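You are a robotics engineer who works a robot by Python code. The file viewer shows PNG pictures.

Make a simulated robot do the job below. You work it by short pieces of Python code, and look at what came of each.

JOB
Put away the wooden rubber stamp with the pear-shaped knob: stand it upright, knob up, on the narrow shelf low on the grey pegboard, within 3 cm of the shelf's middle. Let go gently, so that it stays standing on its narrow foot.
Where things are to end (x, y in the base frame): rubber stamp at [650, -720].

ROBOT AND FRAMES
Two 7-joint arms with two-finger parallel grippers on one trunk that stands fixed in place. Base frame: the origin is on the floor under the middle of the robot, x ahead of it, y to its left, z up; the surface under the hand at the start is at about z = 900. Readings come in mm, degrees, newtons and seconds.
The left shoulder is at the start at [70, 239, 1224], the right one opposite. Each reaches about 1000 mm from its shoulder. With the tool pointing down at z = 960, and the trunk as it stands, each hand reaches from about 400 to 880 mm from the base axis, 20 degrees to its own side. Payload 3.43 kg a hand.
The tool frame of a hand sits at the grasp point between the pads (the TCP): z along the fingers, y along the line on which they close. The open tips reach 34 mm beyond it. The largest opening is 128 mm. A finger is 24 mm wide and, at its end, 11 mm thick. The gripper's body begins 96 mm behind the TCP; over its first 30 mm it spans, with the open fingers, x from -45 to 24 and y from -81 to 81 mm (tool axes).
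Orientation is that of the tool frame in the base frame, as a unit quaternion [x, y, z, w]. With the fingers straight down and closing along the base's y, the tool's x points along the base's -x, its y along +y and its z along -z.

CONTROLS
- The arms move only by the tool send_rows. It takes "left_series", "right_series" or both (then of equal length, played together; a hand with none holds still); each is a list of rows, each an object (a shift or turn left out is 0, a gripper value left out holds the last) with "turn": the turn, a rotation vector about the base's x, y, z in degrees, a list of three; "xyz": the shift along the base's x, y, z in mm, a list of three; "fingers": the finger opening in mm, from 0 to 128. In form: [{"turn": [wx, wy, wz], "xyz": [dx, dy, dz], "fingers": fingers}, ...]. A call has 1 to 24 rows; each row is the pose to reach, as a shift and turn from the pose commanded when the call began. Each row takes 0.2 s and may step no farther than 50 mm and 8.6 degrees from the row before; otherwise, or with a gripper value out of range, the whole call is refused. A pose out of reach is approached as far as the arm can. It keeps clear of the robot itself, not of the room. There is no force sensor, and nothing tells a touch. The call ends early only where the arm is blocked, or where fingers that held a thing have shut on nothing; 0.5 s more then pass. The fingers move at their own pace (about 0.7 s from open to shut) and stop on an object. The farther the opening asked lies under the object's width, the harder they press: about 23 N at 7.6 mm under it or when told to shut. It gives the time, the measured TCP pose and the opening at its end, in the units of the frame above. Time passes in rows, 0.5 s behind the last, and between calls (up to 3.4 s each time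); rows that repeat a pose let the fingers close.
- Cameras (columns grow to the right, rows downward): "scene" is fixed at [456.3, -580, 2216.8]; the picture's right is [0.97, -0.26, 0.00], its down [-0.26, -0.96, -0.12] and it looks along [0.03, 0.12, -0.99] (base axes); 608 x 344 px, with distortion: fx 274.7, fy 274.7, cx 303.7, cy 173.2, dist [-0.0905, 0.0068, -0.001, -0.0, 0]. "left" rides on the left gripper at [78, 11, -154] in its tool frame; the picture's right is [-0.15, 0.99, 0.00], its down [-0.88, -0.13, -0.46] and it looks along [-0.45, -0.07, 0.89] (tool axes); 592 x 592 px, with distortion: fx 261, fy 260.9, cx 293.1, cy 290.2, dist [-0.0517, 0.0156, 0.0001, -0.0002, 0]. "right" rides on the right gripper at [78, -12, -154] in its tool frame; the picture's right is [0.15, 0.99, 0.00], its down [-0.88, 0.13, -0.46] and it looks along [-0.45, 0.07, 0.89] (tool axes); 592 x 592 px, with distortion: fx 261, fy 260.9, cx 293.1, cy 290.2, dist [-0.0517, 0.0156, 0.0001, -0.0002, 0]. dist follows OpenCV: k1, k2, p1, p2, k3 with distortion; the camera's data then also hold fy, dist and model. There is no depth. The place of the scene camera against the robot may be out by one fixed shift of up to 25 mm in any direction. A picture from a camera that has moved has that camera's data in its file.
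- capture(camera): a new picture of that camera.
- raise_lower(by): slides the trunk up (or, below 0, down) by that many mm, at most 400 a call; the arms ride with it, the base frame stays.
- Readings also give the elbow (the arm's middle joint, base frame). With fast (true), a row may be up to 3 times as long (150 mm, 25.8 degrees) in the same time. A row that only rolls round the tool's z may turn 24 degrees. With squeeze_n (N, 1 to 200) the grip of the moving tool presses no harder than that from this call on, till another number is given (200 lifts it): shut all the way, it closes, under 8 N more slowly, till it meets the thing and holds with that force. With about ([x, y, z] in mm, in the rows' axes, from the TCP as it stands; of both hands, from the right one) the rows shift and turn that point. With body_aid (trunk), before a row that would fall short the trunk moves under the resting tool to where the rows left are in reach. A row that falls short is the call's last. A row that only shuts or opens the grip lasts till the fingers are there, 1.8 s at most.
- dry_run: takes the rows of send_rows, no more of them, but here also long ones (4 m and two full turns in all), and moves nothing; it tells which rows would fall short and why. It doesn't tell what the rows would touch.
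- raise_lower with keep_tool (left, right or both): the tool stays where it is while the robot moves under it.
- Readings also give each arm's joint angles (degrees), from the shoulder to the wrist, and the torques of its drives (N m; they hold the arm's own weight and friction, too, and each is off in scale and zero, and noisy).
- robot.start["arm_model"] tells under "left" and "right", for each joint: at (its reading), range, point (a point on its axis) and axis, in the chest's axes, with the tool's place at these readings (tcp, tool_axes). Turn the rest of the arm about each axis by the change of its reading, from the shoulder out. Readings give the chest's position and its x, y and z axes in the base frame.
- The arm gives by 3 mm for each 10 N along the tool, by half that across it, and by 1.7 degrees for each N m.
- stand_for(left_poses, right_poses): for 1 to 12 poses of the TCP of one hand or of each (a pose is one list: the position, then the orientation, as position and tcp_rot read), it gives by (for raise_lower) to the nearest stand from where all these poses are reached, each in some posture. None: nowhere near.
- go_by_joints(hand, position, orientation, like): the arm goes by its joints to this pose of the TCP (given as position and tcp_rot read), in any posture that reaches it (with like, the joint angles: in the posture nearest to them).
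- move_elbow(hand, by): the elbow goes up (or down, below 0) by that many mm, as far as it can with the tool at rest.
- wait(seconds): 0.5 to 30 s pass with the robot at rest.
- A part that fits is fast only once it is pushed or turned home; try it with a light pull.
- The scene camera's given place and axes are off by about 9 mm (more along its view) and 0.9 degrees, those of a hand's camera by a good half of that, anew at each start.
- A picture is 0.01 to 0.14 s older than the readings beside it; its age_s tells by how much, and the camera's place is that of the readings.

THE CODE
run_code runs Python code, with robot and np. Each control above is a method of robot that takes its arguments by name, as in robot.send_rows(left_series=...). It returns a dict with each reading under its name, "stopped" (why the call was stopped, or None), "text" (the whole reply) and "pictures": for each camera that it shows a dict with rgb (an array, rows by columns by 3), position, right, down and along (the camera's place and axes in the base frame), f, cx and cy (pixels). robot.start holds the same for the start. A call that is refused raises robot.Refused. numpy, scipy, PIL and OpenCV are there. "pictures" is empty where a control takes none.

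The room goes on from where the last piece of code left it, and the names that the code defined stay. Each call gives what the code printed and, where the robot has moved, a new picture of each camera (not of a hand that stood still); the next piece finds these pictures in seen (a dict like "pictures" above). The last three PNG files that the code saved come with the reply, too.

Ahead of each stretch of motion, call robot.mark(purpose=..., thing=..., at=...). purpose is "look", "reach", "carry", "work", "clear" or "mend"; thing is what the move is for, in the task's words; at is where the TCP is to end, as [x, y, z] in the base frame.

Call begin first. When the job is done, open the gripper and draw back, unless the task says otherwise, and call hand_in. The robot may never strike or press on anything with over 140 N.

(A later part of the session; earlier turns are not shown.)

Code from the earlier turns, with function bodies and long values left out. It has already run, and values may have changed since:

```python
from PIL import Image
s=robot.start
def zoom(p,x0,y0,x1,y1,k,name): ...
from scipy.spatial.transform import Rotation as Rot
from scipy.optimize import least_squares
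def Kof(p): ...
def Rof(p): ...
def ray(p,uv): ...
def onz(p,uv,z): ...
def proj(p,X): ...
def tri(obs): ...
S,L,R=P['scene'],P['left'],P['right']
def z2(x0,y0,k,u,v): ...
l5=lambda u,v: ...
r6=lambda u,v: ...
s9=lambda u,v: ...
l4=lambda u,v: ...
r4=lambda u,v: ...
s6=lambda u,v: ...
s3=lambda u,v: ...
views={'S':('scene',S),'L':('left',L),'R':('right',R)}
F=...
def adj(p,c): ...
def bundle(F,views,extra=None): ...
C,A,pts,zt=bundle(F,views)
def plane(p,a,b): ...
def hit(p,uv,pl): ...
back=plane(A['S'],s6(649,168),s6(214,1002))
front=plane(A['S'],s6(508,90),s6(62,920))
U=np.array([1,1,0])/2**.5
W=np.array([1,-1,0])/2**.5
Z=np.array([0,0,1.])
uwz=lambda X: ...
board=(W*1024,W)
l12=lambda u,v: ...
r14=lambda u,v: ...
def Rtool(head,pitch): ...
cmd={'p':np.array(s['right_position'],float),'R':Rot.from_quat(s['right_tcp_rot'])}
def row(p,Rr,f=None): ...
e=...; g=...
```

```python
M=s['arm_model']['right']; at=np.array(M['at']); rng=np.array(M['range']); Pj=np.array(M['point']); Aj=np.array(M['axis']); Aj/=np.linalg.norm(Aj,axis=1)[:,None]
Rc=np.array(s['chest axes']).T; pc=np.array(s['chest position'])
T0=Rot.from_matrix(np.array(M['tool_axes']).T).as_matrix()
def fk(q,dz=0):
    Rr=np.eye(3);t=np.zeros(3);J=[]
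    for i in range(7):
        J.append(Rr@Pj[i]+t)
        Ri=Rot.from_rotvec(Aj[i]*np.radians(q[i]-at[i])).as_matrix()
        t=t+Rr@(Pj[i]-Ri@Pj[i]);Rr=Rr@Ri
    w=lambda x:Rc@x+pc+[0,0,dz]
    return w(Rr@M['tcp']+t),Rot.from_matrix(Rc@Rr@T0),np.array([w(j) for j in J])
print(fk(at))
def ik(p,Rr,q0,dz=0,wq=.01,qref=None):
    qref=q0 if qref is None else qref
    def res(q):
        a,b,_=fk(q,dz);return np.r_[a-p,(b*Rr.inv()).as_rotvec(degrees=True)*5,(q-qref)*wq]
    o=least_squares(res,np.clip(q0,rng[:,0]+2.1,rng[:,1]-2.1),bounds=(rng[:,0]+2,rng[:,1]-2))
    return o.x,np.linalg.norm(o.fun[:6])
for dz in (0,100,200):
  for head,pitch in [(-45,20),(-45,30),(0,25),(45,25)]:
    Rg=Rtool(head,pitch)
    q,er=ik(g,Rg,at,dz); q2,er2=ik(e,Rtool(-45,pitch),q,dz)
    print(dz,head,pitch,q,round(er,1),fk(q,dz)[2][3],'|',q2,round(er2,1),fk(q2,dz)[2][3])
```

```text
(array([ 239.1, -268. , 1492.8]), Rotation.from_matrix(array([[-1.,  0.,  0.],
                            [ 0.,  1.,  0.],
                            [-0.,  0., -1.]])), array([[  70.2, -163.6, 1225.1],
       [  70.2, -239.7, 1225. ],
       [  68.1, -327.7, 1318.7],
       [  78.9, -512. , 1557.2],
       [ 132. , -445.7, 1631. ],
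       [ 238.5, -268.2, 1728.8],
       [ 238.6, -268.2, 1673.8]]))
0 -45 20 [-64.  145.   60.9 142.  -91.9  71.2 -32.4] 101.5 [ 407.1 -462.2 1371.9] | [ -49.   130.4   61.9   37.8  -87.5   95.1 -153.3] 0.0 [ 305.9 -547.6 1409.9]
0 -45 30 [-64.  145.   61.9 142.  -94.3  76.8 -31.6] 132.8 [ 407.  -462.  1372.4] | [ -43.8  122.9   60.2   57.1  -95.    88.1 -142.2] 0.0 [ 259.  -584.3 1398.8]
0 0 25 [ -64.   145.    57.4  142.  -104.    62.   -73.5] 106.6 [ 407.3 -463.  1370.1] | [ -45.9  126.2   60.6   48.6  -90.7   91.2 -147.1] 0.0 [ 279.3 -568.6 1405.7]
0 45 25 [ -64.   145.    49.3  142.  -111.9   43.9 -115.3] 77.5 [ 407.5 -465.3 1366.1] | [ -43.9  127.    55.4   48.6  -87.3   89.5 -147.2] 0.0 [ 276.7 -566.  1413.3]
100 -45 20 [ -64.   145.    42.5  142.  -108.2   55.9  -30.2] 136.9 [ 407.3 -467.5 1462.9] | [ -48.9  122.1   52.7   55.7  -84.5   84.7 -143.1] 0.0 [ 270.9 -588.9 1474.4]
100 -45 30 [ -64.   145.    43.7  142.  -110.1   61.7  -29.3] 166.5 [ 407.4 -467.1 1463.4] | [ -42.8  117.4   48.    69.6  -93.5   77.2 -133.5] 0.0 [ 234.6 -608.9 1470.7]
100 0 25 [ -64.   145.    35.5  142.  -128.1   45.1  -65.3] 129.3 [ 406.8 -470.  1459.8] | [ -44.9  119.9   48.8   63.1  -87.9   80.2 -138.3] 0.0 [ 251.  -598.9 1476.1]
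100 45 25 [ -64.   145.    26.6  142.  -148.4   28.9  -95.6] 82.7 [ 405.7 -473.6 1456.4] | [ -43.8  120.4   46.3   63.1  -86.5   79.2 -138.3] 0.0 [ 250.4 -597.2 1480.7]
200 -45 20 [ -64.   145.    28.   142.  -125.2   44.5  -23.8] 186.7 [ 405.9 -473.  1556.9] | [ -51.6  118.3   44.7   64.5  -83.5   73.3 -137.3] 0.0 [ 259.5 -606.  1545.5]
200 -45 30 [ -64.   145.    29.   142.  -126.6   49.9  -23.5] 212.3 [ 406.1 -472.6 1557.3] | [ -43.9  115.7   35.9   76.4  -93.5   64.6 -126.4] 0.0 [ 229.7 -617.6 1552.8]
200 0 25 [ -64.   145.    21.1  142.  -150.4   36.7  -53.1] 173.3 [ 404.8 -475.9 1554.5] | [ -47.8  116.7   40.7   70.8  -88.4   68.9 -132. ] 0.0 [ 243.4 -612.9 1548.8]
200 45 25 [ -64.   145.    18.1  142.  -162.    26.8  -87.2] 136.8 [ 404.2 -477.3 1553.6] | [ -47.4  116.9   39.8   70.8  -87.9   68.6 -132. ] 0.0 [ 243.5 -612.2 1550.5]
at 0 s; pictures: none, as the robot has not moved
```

```python
qn=np.array([40,60,-10,125,-50,70,-60.])
for dz in (0,100,200):
  for head,pitch in [(-45,15),(-45,25),(-45,35),(-20,25),(0,25)]:
    Rg=Rtool(head,pitch)
    q,er=ik(g,Rg,qn,dz); q1,er1=ik(g+[0,0,130],Rg,q,dz); q2,er2=ik(e,Rtool(-45,pitch),q,dz)
    print(dz,head,pitch,q,round(er,1),fk(q,dz)[2][3],'|',q1,round(er1,1),'|',q2,round(er2,1),fk(q2,dz)[2][3])
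for head,pitch in [(-45,0),(-45,15),(-45,20),(-45,25),(-20,25),(0,25),(45,25)]:
    Rg=Rtool(head,pitch)
    print(head,pitch,[robot.stand_for(right_poses=[list(x)+list(r.as_quat())])['text'] for x,r in [(g,Rg),(g+[0,0,120],Rg),(e,Rtool(-45,pitch)),(e+[0,0,50],Rtool(-45,pitch))]])
```

```text
0 -45 15 [ 79.1  21.4 -85.6 142.  -97.3 113.  -15.2] 21.5 [ 473.9 -365.8 1149.7] | [ 94.8  21.  -72.  142.  -73.6 113.  -12.3] 9.7 | [ 121.8   42.9  -92.3   18.3 -106.6  103.5 -164.6] 0.1 [ 356.6 -507.1 1401.2]
0 -45 25 [ 86.7  13.9 -97.  142.  -97.8 113.   -5.8] 23.9 [ 492.9 -310.8 1196.5] | [101.9  15.4 -81.1 142.  -74.8 113.   -7.5] 16.7 | [ 123.9   55.7  -95.    48.6 -106.1   99.  -148.3] 0.0 [ 294.7 -575.1 1372.3]
0 -45 35 [  92.6    5.  -107.   142.   -97.2  113.     4.1] 21.0 [ 499.6 -246.2 1234.6] | [107.9   8.6 -89.5 142.  -75.5 113.   -2.1] 20.8 | [ 128.6   61.8 -103.1   64.3 -107.8   91.2 -139.2] 0.0 [ 254.7 -602.4 1363. ]
0 -20 25 [  83.7   16.3  -94.   142.  -105.6  113.   -34.3] 56.3 [ 487.7 -328.5 1176.6] | [ 99.7  17.8 -76.6 142.  -80.  113.  -35.1] 46.9 | [ 121.2   55.7  -88.9   48.6 -109.9  100.8 -148.9] 0.0 [ 299.4 -575.3 1364.4]
0 0 25 [  76.6   21.7  -85.3  142.  -111.3  113.   -63.3] 76.9 [ 469.7 -367.7 1132.5] | [ 94.6  21.7 -69.2 142.  -83.2 113.  -60.1] 64.8 | [ 116.9   55.5  -79.1   48.6 -116.1  103.7 -150.1] 0.0 [ 307.6 -574.4 1352.3]
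100 -45 15 [  65.8   24.5  -93.8  142.  -119.5  113.   -20. ] 1.7 [ 437.  -387.9 1157.5] | [ 82.8  21.  -82.5 142.  -91.2 113.  -14.3] 22.5 | [ 108.1   57.2  -78.7   46.9 -109.8  103.2 -149.7] 0.0 [ 314.5 -582.4 1411.5]
100 -45 25 [  75.1   16.1 -108.2  142.  -119.2  113.    -6.9] 0.5 [ 473.6 -328.9 1207.2] | [ 90.2  13.8 -93.2 142.  -91.9 113.   -6. ] 26.1 | [ 112.2   64.1  -89.    63.1 -108.    94.3 -140.2] 0.0 [ 270.3 -610.9 1407.3]
100 -45 35 [  81.6    5.9 -119.5  140.4 -116.2  113.     5.2] 0.0 [ 492.2 -255.2 1246.3] | [  96.     5.4 -102.8  142.   -91.6  113.     3. ] 24.8 | [ 119.9   68.8 -102.1   75.4 -110.4   85.  -131.7] 0.0 [ 233.6 -627.6 1411. ]
100 -20 25 [  70.5   19.3 -105.8  142.  -130.4  113.   -36.8] 30.9 [ 458.1 -351.4 1177.9] | [ 87.5  16.2 -89.9 142.  -98.9 113.  -34.3] 58.3 | [ 107.8   64.   -81.4   63.1 -111.4   96.6 -141. ] 0.0 [ 275.3 -610.4 1396.2]
100 0 25 [  58.4   26.   -93.1  142.  -140.8  113.   -71.6] 50.9 [ 409.2 -398.4 1114.2] | [  81.1   21.3  -81.6  142.  -103.8  113.   -62.3] 78.5 | [  98.7   62.7  -65.    63.1 -119.3  101.5 -143.4] 0.0 [ 288.2 -606.9 1372.4]
200 -45 15 [  47.1   27.5  -90.3  133.4 -140.9  113.   -35.6] 0.0 [ 359.2 -408.5 1155.7] | [  69.9   23.3  -91.8  142.  -112.6  113.   -18.2] 10.2 | [  88.9   61.9  -62.5   57.4 -114.7   99.7 -145.1] 0.0 [ 298.  -603.8 1435.8]
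200 -45 25 [  59.9   20.  -109.6  132.5 -138.5  113.   -18.6] 0.0 [ 422.  -357.2 1208.2] | [  78.6   15.1 -105.1  142.  -112.6  113.    -6.2] 10.1 | [  96.2   68.7  -80.1   70.8 -111.1   87.9 -135.3] 0.0 [ 253.8 -627.3 1450.5]
200 -45 35 [  68.6    9.  -124.4  130.1 -132.9  113.    -2.9] 0.0 [ 461.4 -280.3 1252.2] | [  84.9    5.4 -116.3  142.  -110.8  113.     5.9] 3.7 | [ 107.6   73.   -99.1   81.5 -114.2   77.3 -125.6] 0.0 [ 220.3 -640.  1467.1]
200 -20 25 [  50.    27.  -102.7  137.8 -156.4  113.   -53.2] 0.0 [ 369.  -405.7 1164.8] | [  74.6   17.8 -102.8  142.  -122.6  113.   -35.4] 41.5 | [  87.2   67.7  -65.9   70.8 -116.3   92.  -137. ] 0.0 [ 260.6 -624.8 1428.9]
200 0 25 [  51.8   32.  -106.2  140.8 -162.   102.7  -71.5] 0.0 [ 363.2 -440.2 1183.1] | [  64.8   24.1  -92.1  142.  -131.2  113.   -67.8] 62.1 | [  88.5   67.9  -68.    70.8 -115.5   91.4 -136.8] 0.0 [ 259.4 -625.3 1432.2]
-45 0 ['by: 0.0', 'by: 0.0', 'by: None', 'by: None']
-45 15 ['by: 100.0', 'by: -100.0', 'by: 200.0', 'by: 200.0']
-45 20 ['by: 100.0', 'by: -100.0', 'by: 200.0', 'by: 200.0']
-45 25 ['by: 100.0', 'by: -100.0', 'by: 200.0', 'by: 200.0']
-20 25 ['by: 200.0', 'by: -200.0', 'by: 200.0', 'by: 200.0']
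0 25 ['by: 200.0', 'by: -200.0', 'by: 200.0', 'by: 200.0']
45 25 ['by: 200.0', 'by: -200.0', 'by: 200.0', 'by: 200.0']
at 0 s; pictures: scene
```

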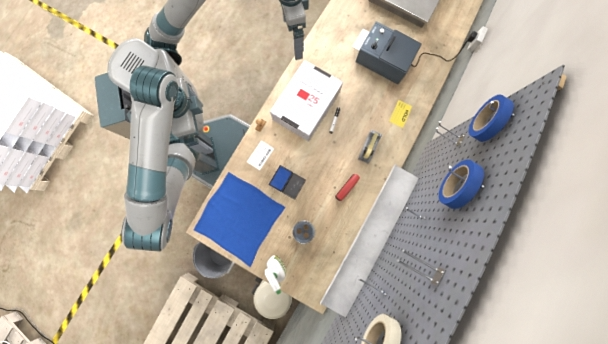

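```python
mid=rng.mean(1);half=(rng[:,1]-rng[:,0])/2
def ikm(p,Rr,q0,dz):
    def res(q):
        a,b,_=fk(q,dz); m=half-np.abs(q-mid)
        return np.r_[a-p,(b*Rr.inv()).as_rotvec(degrees=True)*5,3*np.exp(-m/12),(q-q0)*.002]
    o=least_squares(res,np.clip(q0,rng[:,0]+.1,rng[:,1]-.1),bounds=(rng[:,0],rng[:,1]))
    return o.x,np.linalg.norm(o.fun[:6])
for dz in (200,225):
  for head,pitch in [(-45,20),(-45,25),(-45,30),(-55,25)]:
    Rg=Rtool(head,pitch); q=np.array([60,20,-110,132,-138,110,-19.])
    print(dz,head,pitch)
    for X in [g+[0,0,100],g,g+[0,0,130]+W*60,g+[0,0,250]+W*250-U*120,e-W*130+[0,0,50],e]:
        q,er=ikm(X,Rg,q,dz); print('   ',X,q,round(er,1),fk(q,dz)[2][3])
dz=220
q0,_=ik(fk(at)[0],fk(at)[1],at,dz); print(q0)
q1,_=ikm(g+[0,0,100],Rtool(-45,25),np.array([60,20,-110,132,-138,110,-19.]),dz)
for qa in (q0,at):
  a=fk(qa,dz)[0];b=fk(q1,dz)[0];d=(b-a)/np.linalg.norm(b-a)
  for t in np.linspace(0,1,9):
    p_,R_,J=fk(qa+(q1-qa)*t,dz);print(round(t,2),p_,np.round(R_.apply([0,0,1]),2),J[3],round(np.linalg.norm(np.cross(p_-a,d))))
```

```text
200 -45 20
    [ 357. -119. 1068.] [  91.6   12.6 -122.4  142.4 -115.9   89.8   -1. ] 0.1 [ 494.6 -306.3 1419.1]
    [ 357. -119.  968.] [  76.    15.5 -125.1  133.1 -130.3   93.2   -7. ] 0.0 [ 473.1 -328.4 1305.3]
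    [ 399.4 -161.4 1098. ] [  96.1   23.9 -120.3  142.2 -114.2   88.3  -13.6] 0.1 [ 472.8 -387.2 1451.4]
    [ 448.9 -380.6 1218. ] [ 114.6   67.8 -116.2  140.3 -104.7   89.8  -63.4] 0.1 [ 247.9 -625.3 1490.6]
    [ 558.1 -628.1 1375. ] [ 133.3   74.8 -117.4   94.8  -96.    94.4 -119. ] 0.0 [ 182.6 -645.5 1510.4]
    [ 650. -720. 1325.] [ 114.    65.7 -108.4   64.6  -96.4   82.7 -137.3] 0.0 [ 261.2 -617.4 1499. ]
200 -45 25
    [ 357. -119. 1068.] [  92.6    7.5 -125.1  142.1 -115.4   92.3    4. ] 0.1 [ 498.8 -269.1 1425.4]
    [ 357. -119.  968.] [  77.    10.7 -128.4  132.5 -129.7   96.3   -2. ] 0.0 [ 480.3 -294.4 1309.5]
    [ 399.4 -161.4 1098. ] [  97.2   19.  -123.4  142.6 -115.2   90.9   -8.1] 0.1 [ 483.1 -353.4 1459.1]
    [ 448.9 -380.6 1218. ] [ 115.1   66.1 -118.5  143.1 -109.8   91.7  -58.8] 0.1 [ 258.  -619.6 1495.7]
    [ 558.1 -628.1 1375. ] [ 132.3   76.6 -115.6   99.3 -101.2   93.4 -116.5] 0.0 [ 174.3 -649.6 1500.8]
    [ 650. -720. 1325.] [ 113.1   68.4 -106.2   70.8 -102.    80.5 -133.1] 0.0 [ 245.6 -626.5 1489.9]
200 -45 30
    [ 357. -119. 1068.] [  93.1    2.5 -127.6  141.4 -114.3   94.7    8.6] 0.1 [ 499.7 -232.5 1428.6]
    [ 357. -119.  968.] [  77.6    6.  -131.5  131.5 -128.5   99.1    2.7] 0.0 [ 484.2 -260.2 1312.2]
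    [ 399.4 -161.4 1098. ] [  98.    14.  -126.4  142.7 -115.5   93.4   -2.8] 0.1 [ 490.8 -317.5 1464.8]
    [ 448.9 -380.6 1218. ] [ 113.5   64.1 -118.5  144.  -113.9   94.5  -55.8] 8.3 [ 271.9 -612.4 1495.7]
    [ 558.1 -628.1 1375. ] [ 130.9   78.3 -113.8  103.6 -106.4   92.6 -114.1] 0.0 [ 166.6 -653.1 1491.3]
    [ 650. -720. 1325.] [ 111.7   70.8 -104.2   76.4 -107.7   78.5 -129.1] 0.0 [ 231.9 -633.8 1480.6]
200 -55 25
    [ 357. -119. 1068.] [  92.9    7.4 -124.   139.4 -110.2   91.1   10.4] 0.1 [ 498.8 -268.1 1428.4]
    [ 357. -119.  968.] [  77.7   10.  -127.3  130.1 -124.2   95.     5.5] 0.0 [ 482.5 -288.8 1315. ]
    [ 399.4 -161.4 1098. ] [  97.8   18.  -122.8  139.8 -109.8   90.1   -0.9] 0.1 [ 484.6 -346.3 1463.6]
    [ 448.9 -380.6 1218. ] [ 116.5   62.6 -120.8  141.3 -106.7   93.1  -48.1] 0.1 [ 276.2 -607.2 1509.3]
    [ 558.1 -628.1 1375. ] [ 133.8   74.1 -119.    98.5 -101.4   95.4 -105.9] 0.0 [ 185.8 -643.8 1513.9]
    [ 650. -720. 1325.] [ 113.7   66.3 -108.4   69.8 -103.5   82.9 -122.5] 0.0 [ 257.8 -619.6 1496.3]
225 -45 20
    [ 357. -119. 1068.] [  87.6   13.2 -123.5  140.4 -119.7   91.1   -1.9] 0.1 [ 492.3 -310.7 1414. ]
    [ 357. -119.  968.] [  72.3   16.4 -125.   130.3 -133.6   93.4   -9.2] 0.0 [ 463.2 -334.7 1305. ]
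    [ 399.4 -161.4 1098. ] [  92.1   24.  -121.1  140.6 -118.1   89.2  -13.9] 0.1 [ 473.1 -388.7 1447.8]
    [ 448.9 -380.6 1218. ] [ 109.4   68.  -115.3  140.3 -108.9   89.   -62.4] 0.1 [ 252.2 -625.7 1499.3]
    [ 558.1 -628.1 1375. ] [ 129.4   76.2 -115.5   96.4  -97.6   92.7 -118.1] 0.0 [ 180.4 -648.6 1522.2]
    [ 650. -720. 1325.] [ 110.7   66.7 -106.7   65.9  -97.4   80.9 -136.2] 0.0 [ 259.3 -620.6 1511.3]
225 -45 25
    [ 357. -119. 1068.] [  88.6    8.1 -126.4  140.  -119.1   93.6    3.1] 0.1 [ 497.4 -273.9 1419.9]
    [ 357. -119.  968.] [  73.3   11.8 -128.4  129.6 -133.1   96.6   -4.3] 0.0 [ 470.9 -302.1 1308.4]
    [ 399.4 -161.4 1098. ] [  93.2   19.2 -124.3  140.9 -119.    92.    -8.4] 0.1 [ 483.9 -355.3 1454.7]
    [ 448.9 -380.6 1218. ] [ 109.8   66.2 -117.8  143.  -114.2   91.1  -57.7] 0.1 [ 263.1 -619.9 1503.4]
    [ 558.1 -628.1 1375. ] [ 128.1   77.9 -113.7  100.8 -102.9   91.7 -115.5] 0.0 [ 171.8 -652.3 1513.1]
    [ 650. -720. 1325.] [ 109.5   69.3 -104.6   72.  -103.1   78.6 -132. ] 0.0 [ 243.8 -629.1 1502.8]
225 -45 30
    [ 357. -119. 1068.] [  89.2    3.1 -129.1  139.3 -118.    96.1    7.7] 0.1 [ 498.9 -237.6 1423.2]
    [ 357. -119.  968.] [  73.9    7.2 -131.7  128.5 -131.9   99.5    0.4] 0.0 [ 475.5 -268.9 1310.6]
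    [ 399.4 -161.4 1098. ] [  94.    14.2 -127.5  140.9 -119.2   94.7   -3.1] 0.1 [ 492.1 -320.  1459.7]
    [ 448.9 -380.6 1218. ] [ 108.2   64.1 -117.9  144.  -118.5   94.3  -54.5] 7.3 [ 277.2 -612.6 1501.9]
    [ 558.1 -628.1 1375. ] [ 126.5   79.5 -111.8  105.  -108.2   90.8 -112.9] 0.0 [ 164.  -655.4 1504.3]
    [ 650. -720. 1325.] [ 107.9   71.5 -102.6   77.4 -108.9   76.5 -127.9] 0.0 [ 230.2 -636.  1494.3]
225 -55 25
    [ 357. -119. 1068.] [  89.     7.9 -125.2  137.4 -113.8   92.4    9.8] 0.1 [ 497.8 -271.9 1423.7]
    [ 357. -119.  968.] [  74.1   10.9 -127.4  127.2 -127.5   95.4    3.5] 0.0 [ 473.9 -295.3 1314.1]
    [ 399.4 -161.4 1098. ] [  93.8   18.2 -123.7  138.3 -113.5   91.1   -1. ] 0.1 [ 485.9 -347.7 1459.8]
    [ 448.9 -380.6 1218. ] [ 111.6   62.7 -120.2  141.2 -110.8   92.6  -46.9] 0.1 [ 282.1 -607.5 1516.3]
    [ 558.1 -628.1 1375. ] [ 129.8   75.4 -117.2  100.  -103.2   93.9 -104.8] 0.0 [ 184.2 -647.  1525.7]
    [ 650. -720. 1325.] [ 110.3   67.2 -106.7   70.9 -104.6   81.2 -121.3] 0.0 [ 256.3 -622.4 1508.8]
[  -3.3  124.5   56.1  140.6  -30.6   88.6 -110.6]
0.0 [ 239.1 -268.  1492.8] [ 0.  0. -1.] [ 103.5 -577.6 1708.2] 0
0.12 [ 273.  -328.7 1447.5] [ 0.   0.2 -1. ] [  73.6 -636.4 1609.8] 77
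0.25 [ 301.1 -351.2 1374.1] [ 0.   0.3 -0.9] [  84.7 -665.7 1498.9] 124
0.38 [ 327.4 -322.3 1293.5] [-0.1  0.4 -0.9] [ 136.7 -661.4 1397.1] 125
0.5 [ 344.1 -252.9 1224.8] [-0.2  0.4 -0.9] [ 219.3 -624.1 1324.3] 83
0.62 [ 342.6 -172.  1172.7] [-0.2  0.3 -0.9] [ 314.6 -558.4 1292.6] 22
0.75 [ 328.5 -112.  1129.3] [-0.2  0.1 -1. ] [ 402.7 -472.2 1304. ] 30
0.88 [ 324.5  -94.1 1090.2] [-0.  -0.1 -1. ] [ 467.2 -374.4 1351.2] 42
1.0 [ 357. -119. 1068.] [ 0.3 -0.3 -0.9] [ 497.8 -272.8 1420.9] 0
0.0 [ 239.1 -268.  1712.8] [ 0.  0. -1.] [  78.9 -512.  1777.2] 0
0.12 [ 281.7 -398.9 1636.7] [ 0.   0.1 -1. ] [  45.4 -597.9 1681. ] 149
0.25 [ 319.7 -472.8 1508.2] [-0.   0.3 -1. ] [  53.4 -652.2 1563.8] 251
0.38 [ 362.1 -460.5 1365.4] [-0.1  0.3 -0.9] [ 106.  -667.8 1449.5] 275
0.5 [ 396.8 -375.2 1248.3] [-0.2  0.3 -0.9] [ 193.5 -642.7 1361.5] 224
0.62 [ 405.7 -259.5 1171. ] [-0.3  0.2 -0.9] [ 296.9 -581.  1315.7] 134
0.75 [ 386.8 -161.  1122.7] [-0.2 -0.  -1. ] [ 393.6 -491.5 1316.3] 49
0.88 [ 360.6 -111.7 1088.2] [ 0.  -0.2 -1. ] [ 464.5 -385.2 1356.2] 13
1.0 [ 357. -119. 1068.] [ 0.3 -0.3 -0.9] [ 497.8 -272.8 1420.9] 0
at 0 s; pictures: none, as the robot has not moved
```

```python
Rg=Rtool(-45,25); tz=Rg.apply([0,0,1])
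knob=np.array([357,-119.5,959.]); g=knob-12*tz
pre=g+[0,0,110]+W*5
robot.mark(purpose='reach',thing='wooden rubber stamp with the pear-shaped knob',at=g.tolist())
r=robot.raise_lower(by=210,keep_tool='right'); print(r['text'])
dz=r['chest position'][2]-pc[2]
qa=np.array(r['right_joint angles'])
q1,er=ikm(pre,Rg,np.array([60,20,-110,132,-138,110,-19.]),dz); print(pre,q1,er)
a=fk(qa,dz)[0];b=fk(q1,dz)[0];d=(b-a)/np.linalg.norm(b-a)
for t in np.linspace(0,1,9):
    p_,R_,J=fk(qa+(q1-qa)*t,dz);print(round(t,2),p_,np.round(R_.apply([0,0,1]),2),J[3],round(np.linalg.norm(np.cross(p_-a,d))))
if r['stopped'] is None and abs(dz-210)<15 and er<1:
    r=robot.go_by_joints(hand='right',position=pre.tolist(),orientation=Rg.as_quat().tolist(),like=q1.tolist()); print(r['text'])
```

```text
time_s: 3.6
left_position: [564.9, -47.9, 1674.2]
left_tcp_rot: [0.0, 1.0, 0.001, -0.001]
left_grip_width: 128.1
left_joint angles: [139.1, -5.7, -104.9, 39.9, -42.7, 115.0, -130.1]
left_joint torques: [20.82, 7.08, 3.11, -4.08, -0.1, -0.12, -0.01]
left_elbow: [354.3, 165.2, 1748.7]
right_position: [243.0, -269.6, 1490.3]
right_tcp_rot: [0.001, 1.0, 0.002, -0.001]
right_grip_width: 128.1
right_joint angles: [-2.2, 125.0, 55.6, 139.1, -29.7, 89.5, -111.6]
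right_joint torques: [5.13, 12.36, 3.86, -5.47, -0.14, 0.0, 0.04]
right_elbow: [99.7, -576.4, 1700.5]
trunk travel left (down, up): [-914.0, 26.0]
chest position: [4.4, -2.2, 1434.5]
chest axes: [[1.0, 0.0, -0.0027], [0.0, 1.0, 0.0017], [0.0027, -0.0017, 1.0]]
[ 356.9 -119.4 1079.9] [  92.9    7.5 -125.   142.3 -115.1   92.2    4.1] 0.12219763870596634
0.0 [ 239.1 -267.7 1492.4] [ 0.  0. -1.] [  98.7 -575.2 1701.7] 0
0.12 [ 271.6 -329.4 1446.6] [ 0.   0.2 -1. ] [  69.2 -635.3 1602.4] 78
0.25 [ 299.9 -351.1 1373.8] [ 0.   0.3 -0.9] [  82.3 -665.4 1491.1] 124
0.38 [ 327.4 -320.6 1295.3] [-0.1  0.4 -0.9] [ 137.6 -661.7 1390.4] 124
0.5 [ 345.3 -250.  1230. ] [-0.1  0.4 -0.9] [ 223.8 -624.3 1320.7] 81
0.62 [ 344.3 -168.7 1181. ] [-0.2  0.3 -0.9] [ 321.6 -558.2 1293.8] 21
0.75 [ 330.  -109.1 1139.6] [-0.2  0.1 -1. ] [ 410.3 -471.1 1311.1] 32
0.88 [ 325.5  -92.4 1101.4] [-0.  -0.1 -1. ] [ 472.7 -372.1 1363.9] 43
1.0 [ 357.  -119.4 1079.8] [ 0.3 -0.3 -0.9] [ 498.8 -269.2 1437.7] 0
Traceback (most recent call last):
  File "code9", line 14, in <module>
    r=robot.go_by_joints(hand='right',position=pre.tolist(),orientation=Rg.as_quat().tolist(),like=q1.tolist()); print(r['text'])
Refused: it found no way there; nothing moved
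at 4 s; pictures: scene, left
```

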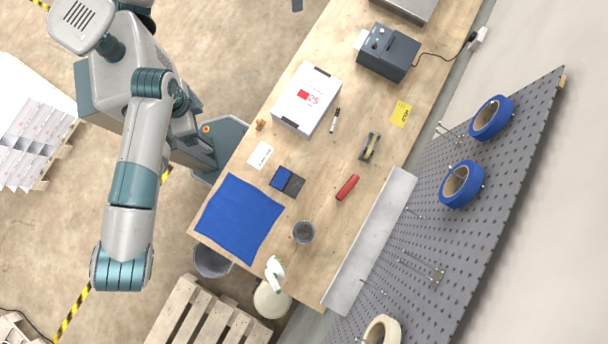

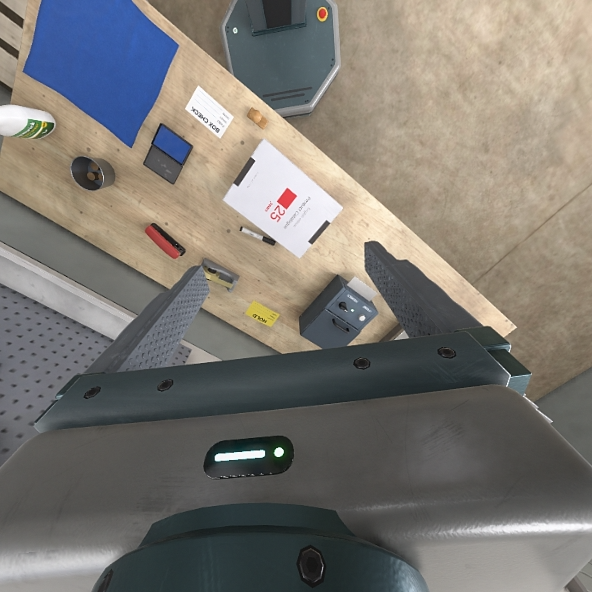

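```python
L2=seen['left']
cmd={'p':np.array(r['right_position'],float),'R':Rot.from_quat(r['right_tcp_rot'])}
for head,pitch in [(-45,25),(-45,20),(-45,15)]:
  Rt=Rtool(head,pitch)
  for off in [(0,0),(0,60),(0,80),(5,110),(40,110),(80,130)]:
    X=g+W*off[0]+Z*off[1]
    q,er=ikm(X,Rt,q1,dz)
    print(head,pitch,off,q,robot.stand_for(right_poses=[list(X)+list(Rt.as_quat())])['text'],robot.dry_run(right_series=[row(X,Rt)])['text'])
```

```text
-45 25 (0, 0) [  75.8   10.2 -128.7  131.7 -130.5   96.5   -1.8] by: 0.0 right hand would fall short: row 1 (row 1: joint 4 at its end (1 is at the shoulder); short by 517.0 mm and 48.0 degrees; another posture of the arm reaches the last pose; with body_aid the robot looks for a place from which the rows are in reach)
-45 25 (0, 60) [  84.9    7.9 -127.5  138.  -122.1   94.7    2.8] by: 0.0 right hand would fall short: row 1 (row 1: joint 4 at its end (1 is at the shoulder); short by 460.0 mm and 47.0 degrees; another posture of the arm reaches the last pose; with body_aid the robot looks for a place from which the rows are in reach)
-45 25 (0, 80) [  88.1    7.2 -126.7  139.9 -119.2   93.8    3.9] by: 0.0 right hand would fall short: row 1 (row 1: joint 4 at its end (1 is at the shoulder); short by 441.0 mm and 47.0 degrees; another posture of the arm reaches the last pose; with body_aid the robot looks for a place from which the rows are in reach)
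-45 25 (5, 110) [  92.9    7.5 -125.1  142.3 -115.1   92.1    4.1] by: 0.0 right hand would fall short: row 1 (row 1: joint 4 at its end (1 is at the shoulder); short by 413.0 mm and 47.0 degrees; another posture of the arm reaches the last pose; with body_aid the robot looks for a place from which the rows are in reach)
-45 25 (40, 110) [  92.9   14.4 -125.   141.6 -117.8   92.2   -3. ] by: 0.0 right hand would fall short: row 1 (row 1: joint 4 at its end (1 is at the shoulder); short by 411.0 mm and 47.0 degrees; another posture of the arm reaches the last pose; with body_aid the robot looks for a place from which the rows are in reach)
-45 25 (80, 130) [  95.8   22.  -123.4  141.5 -117.4   91.2  -11.5] by: 0.0 right hand would fall short: row 1 (row 1: joint 4 at its end (1 is at the shoulder); short by 392.0 mm and 46.0 degrees; another posture of the arm reaches the last pose; with body_aid the robot looks for a place from which the rows are in reach)
-45 20 (0, 0) [  74.8   15.  -125.3  132.4 -131.2   93.5   -6.8] by: 0.0 right hand would fall short: row 1 (row 1: joint 4 at its end (1 is at the shoulder); short by 515.0 mm and 46.0 degrees; another posture of the arm reaches the last pose; with body_aid the robot looks for a place from which the rows are in reach)
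-45 20 (0, 60) [  84.    12.9 -124.5  138.6 -122.8   92.    -2.2] by: 0.0 right hand would fall short: row 1 (row 1: joint 4 at its end (1 is at the shoulder); short by 459.0 mm and 45.0 degrees; another posture of the arm reaches the last pose; with body_aid the robot looks for a place from which the rows are in reach)
-45 20 (0, 80) [  87.1   12.3 -123.8  140.3 -119.8   91.2   -1. ] by: 0.0 right hand would fall short: row 1 (row 1: joint 4 at its end (1 is at the shoulder); short by 440.0 mm and 45.0 degrees; another posture of the arm reaches the last pose; with body_aid the robot looks for a place from which the rows are in reach)
-45 20 (5, 110) [  92.    12.6 -122.4  142.6 -115.6   89.6   -0.9] by: 0.0 right hand would fall short: row 1 (row 1: joint 4 at its end (1 is at the shoulder); short by 411.0 mm and 45.0 degrees; another posture of the arm reaches the last pose; with body_aid the robot looks for a place from which the rows are in reach)
-45 20 (40, 110) [  91.8   19.4 -121.9  141.6 -117.4   89.5   -8.4] by: 0.0 right hand would fall short: row 1 (row 1: joint 4 at its end (1 is at the shoulder); short by 407.0 mm and 44.0 degrees; another posture of the arm reaches the last pose; with body_aid the robot looks for a place from which the rows are in reach)
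-45 20 (80, 130) [  94.7   26.7 -120.2  140.9 -116.    88.4  -17. ] by: 0.0 right hand would fall short: row 1 (row 1: joint 4 at its end (1 is at the shoulder); short by 388.0 mm and 44.0 degrees; another posture of the arm reaches the last pose; with body_aid the robot looks for a place from which the rows are in reach)
-45 15 (0, 0) [  73.5   19.6 -121.8  132.7 -131.    90.2  -12. ] by: 0.0 right hand would fall short: row 1 (row 1: joint 4 at its end (1 is at the shoulder); short by 514.0 mm and 44.0 degrees; another posture of the arm reaches the last pose; with body_aid the robot looks for a place from which the rows are in reach)
-45 15 (0, 60) [  82.7   17.8 -121.3  138.7 -122.7   89.2   -7.5] by: 0.0 right hand would fall short: row 1 (row 1: joint 4 at its end (1 is at the shoulder); short by 458.0 mm and 44.0 degrees; another posture of the arm reaches the last pose; with body_aid the robot looks for a place from which the rows are in reach)
-45 15 (0, 80) [  85.8   17.3 -120.7  140.4 -119.8   88.5   -6.4] by: 0.0 right hand would fall short: row 1 (row 1: joint 4 at its end (1 is at the shoulder); short by 438.0 mm and 44.0 degrees; another posture of the arm reaches the last pose; with body_aid the robot looks for a place from which the rows are in reach)
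-45 15 (5, 110) [  90.6   17.7 -119.5  142.5 -115.3   87.1   -6.2] by: 0.0 right hand would fall short: row 1 (row 1: joint 4 at its end (1 is at the shoulder); short by 410.0 mm and 43.0 degrees; another posture of the arm reaches the last pose; with body_aid the robot looks for a place from which the rows are in reach)
-45 15 (40, 110) [  90.5   24.2 -118.7  141.2 -116.4   86.8  -13.9] by: 0.0 right hand would fall short: row 1 (row 1: joint 4 at its end (1 is at the shoulder); short by 407.0 mm and 43.0 degrees; another posture of the arm reaches the last pose; with body_aid the robot looks for a place from which the rows are in reach)
-45 15 (80, 130) [  93.4   31.  -117.   140.  -114.    85.6  -22.6] by: 0.0 right hand would fall short: row 1 (row 1: joint 4 at its end (1 is at the shoulder); short by 388.0 mm and 42.0 degrees; another posture of the arm reaches the last pose; with body_aid the robot looks for a place from which the rows are in reach)
at 4 s; pictures: scene
```

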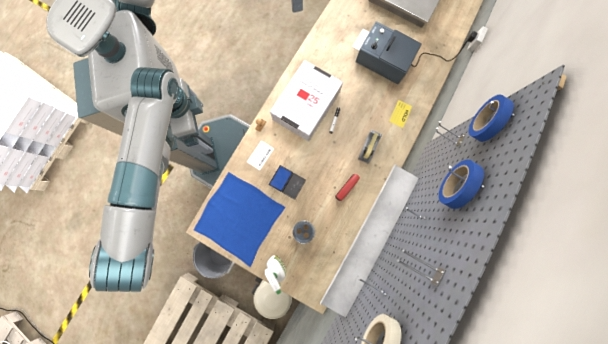

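```python
for du in (20,35,55):
    pre=g+Z*110+U*du
    q1,er=ikm(pre,Rg,q1,dz); print(du,pre,q1,er)
    try:
        r=robot.go_by_joints(hand='right',position=pre.tolist(),orientation=Rg.as_quat().tolist(),like=q1.tolist()); print(r['text']); break
    except robot.Refused as ex: print('refused',ex)
```

```text
20 [ 367.6 -101.8 1079.9] [  93.4    6.1 -123.8  139.2 -113.4   91.2    2.2] 0.07443746920772384
refused it found no way there; nothing moved
35 [ 378.2  -91.2 1079.9] [  93.7    5.7 -123.   136.9 -112.5   90.5    0.1] 0.05072423738079665
refused it found no way there; nothing moved
55 [ 392.3  -77.  1079.9] [  93.9    5.1 -121.9  133.6 -111.4   89.9   -2.7] 0.030158451769759415
refused it found no way there; nothing moved
at 4 s; pictures: scene
```

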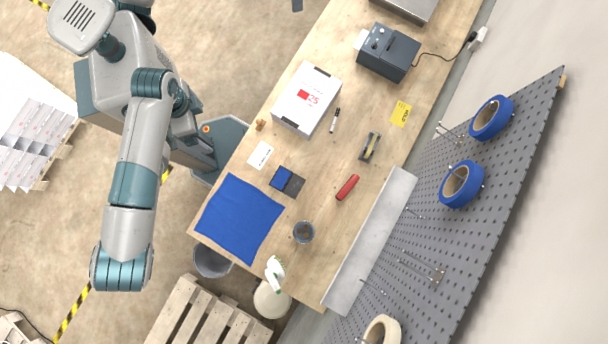

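```python
cands=[]
for X,head,pitch in [((362,-125,1090),-45,12),((365,-140,1120),-45,0),((360,-190,1180),-40,-8),((380,-250,1230),-30,-10)]:
    X=np.array(X,float);Rt=Rtool(head,pitch)
    qm,_=ikm(X,Rt,q1,dz)
    q,er=ik(X,Rt,qm,dz,wq=.01,qref=.5*(qm+qa)); print(X,head,pitch,qm,q,er)
    a=fk(qa,dz)[0];d=(X-a)/np.linalg.norm(X-a)
    for t in np.linspace(0,1,5):
        p_,R_,J=fk(qa+(q-qa)*t,dz);print('   ',round(t,2),p_,np.round(R_.apply([0,0,1]),2).tolist(),J[3],J[5],round(np.linalg.norm(np.cross(p_-a,d))))
    cands.append((X,Rt,q))
c=robot.capture(camera='right'); R2=c['pictures']['right']; Image.fromarray(R2['rgb']).save('a.png')
```

```text
[ 362. -125. 1090.] -45 12 [  91.3   21.9 -117.1  142.7 -113.4   85.   -10.9] [  64.    27.3  -87.6  142.  -116.8  113.   -24.5] 3.460467441089646
    0.0 [ 239.1 -267.7 1492.4] [0.0, 0.0, -1.0] [  98.7 -575.2 1701.7] [ 238.4 -268.4 1728.4] 0
    0.25 [ 290.7 -375.1 1388.5] [0.01, 0.16, -0.99] [  77.6 -658.8 1529.1] [ 289.2 -411.7 1621.7] 140
    0.5 [ 330.2 -353.3 1238.8] [-0.1, 0.22, -0.97] [ 154.1 -653.5 1355.5] [ 354.9 -405.5 1467.6] 168
    0.75 [ 356.5 -235.1 1134.2] [-0.14, 0.09, -0.99] [ 294.  -560.2 1256.6] [ 389.6 -255.2 1367. ] 90
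    1.0 [ 364.2 -123.7 1089. ] [0.14, -0.15, -0.98] [ 426.2 -407.4 1262.6] [ 330.9  -88.  1319.9] 2
[ 365. -140. 1120.] -45 0 [  91.5   35.1 -109.1  142.3 -103.8   78.   -26.6] [  55.2   34.   -67.   142.  -106.8  113.   -36.2] 1.367785602580539
    0.0 [ 239.1 -267.7 1492.4] [0.0, 0.0, -1.0] [  98.7 -575.2 1701.7] [ 238.4 -268.4 1728.4] 0
    0.25 [ 285.5 -368.2 1404.5] [0.02, 0.15, -0.99] [  77.  -655.4 1543. ] [ 281.1 -403.1 1637.9] 127
    0.5 [ 323.5 -364.9 1272.3] [-0.07, 0.24, -0.97] [ 135.4 -660.3 1376.5] [ 339.3 -420.9 1501. ] 166
    0.75 [ 355.9 -265.3 1168.8] [-0.14, 0.18, -0.97] [ 254.4 -587.3 1262.1] [ 387.8 -308.1 1398.7] 104
    1.0 [ 366.  -139.7 1119.7] [-0.0, -0.0, -1.0] [ 383.1 -454.2 1233.2] [ 366.6 -139.4 1355.7] 1
[ 360. -190. 1180.] -40 -8 [  98.1   49.4 -104.5  143.   -87.4   75.4  -48.1] [ 54.5  42.2 -50.6 142.  -88.8 113.  -47.6] 4.484957880219404
    0.0 [ 239.1 -267.7 1492.4] [0.0, 0.0, -1.0] [  98.7 -575.2 1701.7] [ 238.4 -268.4 1728.4] 0
    0.25 [ 272.5 -357.3 1424.3] [0.02, 0.15, -0.99] [  72.8 -650.9 1559.1] [ 268.4 -393.2 1657.6] 105
    0.5 [ 305.1 -366.9 1318.8] [-0.05, 0.26, -0.96] [ 119.8 -665.6 1407.4] [ 318.  -429.1 1546.1] 139
    0.75 [ 341.2 -296.  1228.8] [-0.14, 0.25, -0.96] [ 226.9 -614.9 1296.1] [ 375.3 -355.5 1454.6] 91
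    1.0 [ 363.4 -189.7 1179.8] [-0.12, 0.09, -0.99] [ 354.5 -508.5 1257.4] [ 390.9 -210.5 1413.2] 3
[ 380. -250. 1230.] -30 -10 [ 108.4   58.6 -107.   137.7  -74.7   79.4  -74.3] [ 64.1  53.7 -51.7 137.7 -77.9 108.8 -67.2] 0.0022024740928627325
    0.0 [ 239.1 -267.7 1492.4] [0.0, 0.0, -1.0] [  98.7 -575.2 1701.7] [ 238.4 -268.4 1728.4] 0
    0.25 [ 268.5 -351.3 1443.3] [0.03, 0.16, -0.99] [  62.6 -644.3 1579. ] [ 260.8 -388.2 1676.2] 87
    0.5 [ 301.5 -372.7 1358.6] [-0.02, 0.28, -0.96] [  99.9 -668.1 1448.4] [ 306.9 -438.2 1585.3] 114
    0.75 [ 343.6 -326.8 1279.7] [-0.12, 0.28, -0.95] [ 199.8 -641.7 1356.3] [ 372.6 -391.8 1504.8] 74
    1.0 [ 380. -250. 1230.] [-0.15, 0.09, -0.98] [ 325.6 -569.9 1333.4] [ 415.4 -270.5 1462.4] 0
at 4 s; pictures: a.png
```

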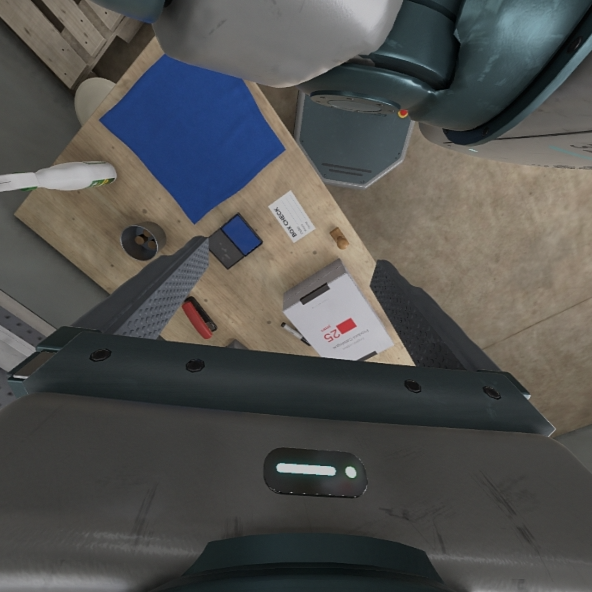

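```python
for X,head,pitch in [((395,-115,1110),-45,5),((400,-190,1170),-40,-5),((410,-250,1230),-30,-5)]:
    X=np.array(X,float);Rt=Rtool(head,pitch)
    qm,_=ikm(X,Rt,q1,dz)
    q,er=ik(X,Rt,qm,dz,wq=.01,qref=.85*qm+.15*qa); print(X,head,pitch,q,er)
    try:
        r=robot.go_by_joints(hand='right',position=X.tolist(),orientation=Rt.as_quat().tolist(),like=q.tolist()); print(r['text']); cmd={'p':X,'R':Rt}; break
    except robot.Refused as ex: print('refused',ex)
```

```text
[ 395. -115. 1110.] -45 5 [  78.8   30.9  -95.6  137.  -107.2   93.8  -28.4] 0.0008571107471721352
refused it found no way there; nothing moved
[ 400. -190. 1170.] -40 -5 [ 83.8  48.5 -88.4 137.5 -91.1  87.9 -51.1] 0.00069822567783143
time_s: 9.8
left_position: [566.3, -49.7, 1675.2]
left_tcp_rot: [0.0, 1.0, 0.001, -0.001]
left_grip_width: 128.1
left_joint angles: [139.2, -5.7, -104.7, 40.0, -42.7, 115.0, -129.9]
left_joint torques: [20.48, 6.84, 3.28, -4.63, -0.11, -0.06, -0.02]
left_elbow: [354.8, 165.4, 1748.3]
right_position: [399.7, -189.8, 1170.6]
right_tcp_rot: [0.343, 0.938, 0.016, -0.04]
right_grip_width: 128.1
right_joint angles: [82.0, 48.3, -85.7, 138.5, -91.3, 89.7, -50.0]
right_joint torques: [20.21, 1.35, 8.06, 1.97, 0.12, 0.01, 0.05]
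right_elbow: [376.9, -538.4, 1392.0]
trunk travel left (down, up): [-914.0, 26.0]
chest position: [7.1, -1.7, 1433.5]
chest axes: [[1.0, 0.0, -0.0038], [0.0, 1.0, 0.0015], [0.0038, -0.0015, 1.0]]
at 10 s; pictures: scene, right
```

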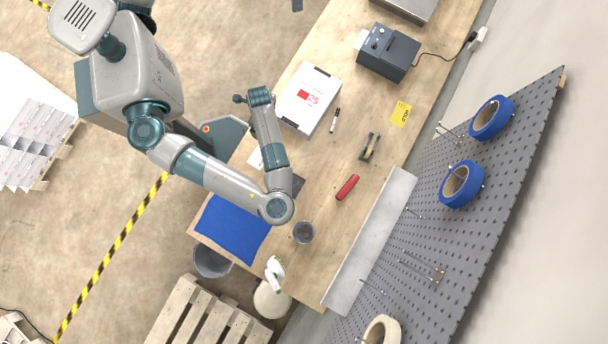

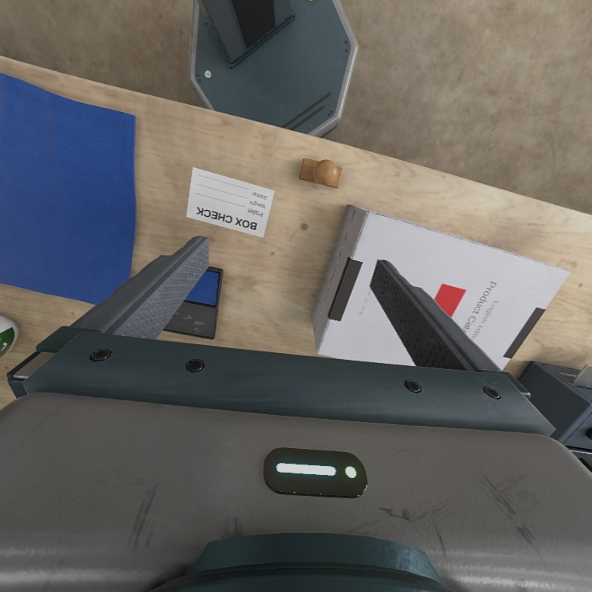

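```python
R3=seen['right']
zoom(R3,170,140,400,290,5,'a.png'); zoom(R3,290,145,350,200,14,'b.png'); zoom(L2,0,60,360,400,3,'c.png')
e=np.array([650,-720,1257+61.])-12*tz
pre=g+Z*75
rows=[row(pre,Rg),row(g,Rg),row(g+Z*70,Rg),row(g+Z*130+W*70-U*20,Rg),row(g+Z*260+W*320-U*120,Rg),row(e-W*130+Z*50,Rg),row(e+Z*40,Rg),row(e,Rg)]
print(robot.dry_run(right_series=rows)['text'])
```

```text
right hand would fall short: row 4, 5 (row 4: joint 4 at its end (1 is at the shoulder); short by 20.0 mm and 0.0 degrees; another posture of the arm reaches the last pose; with body_aid the robot looks for a place from which the rows are in reach)
at 10 s; pictures: scene, a.png, b.png, c.png
```

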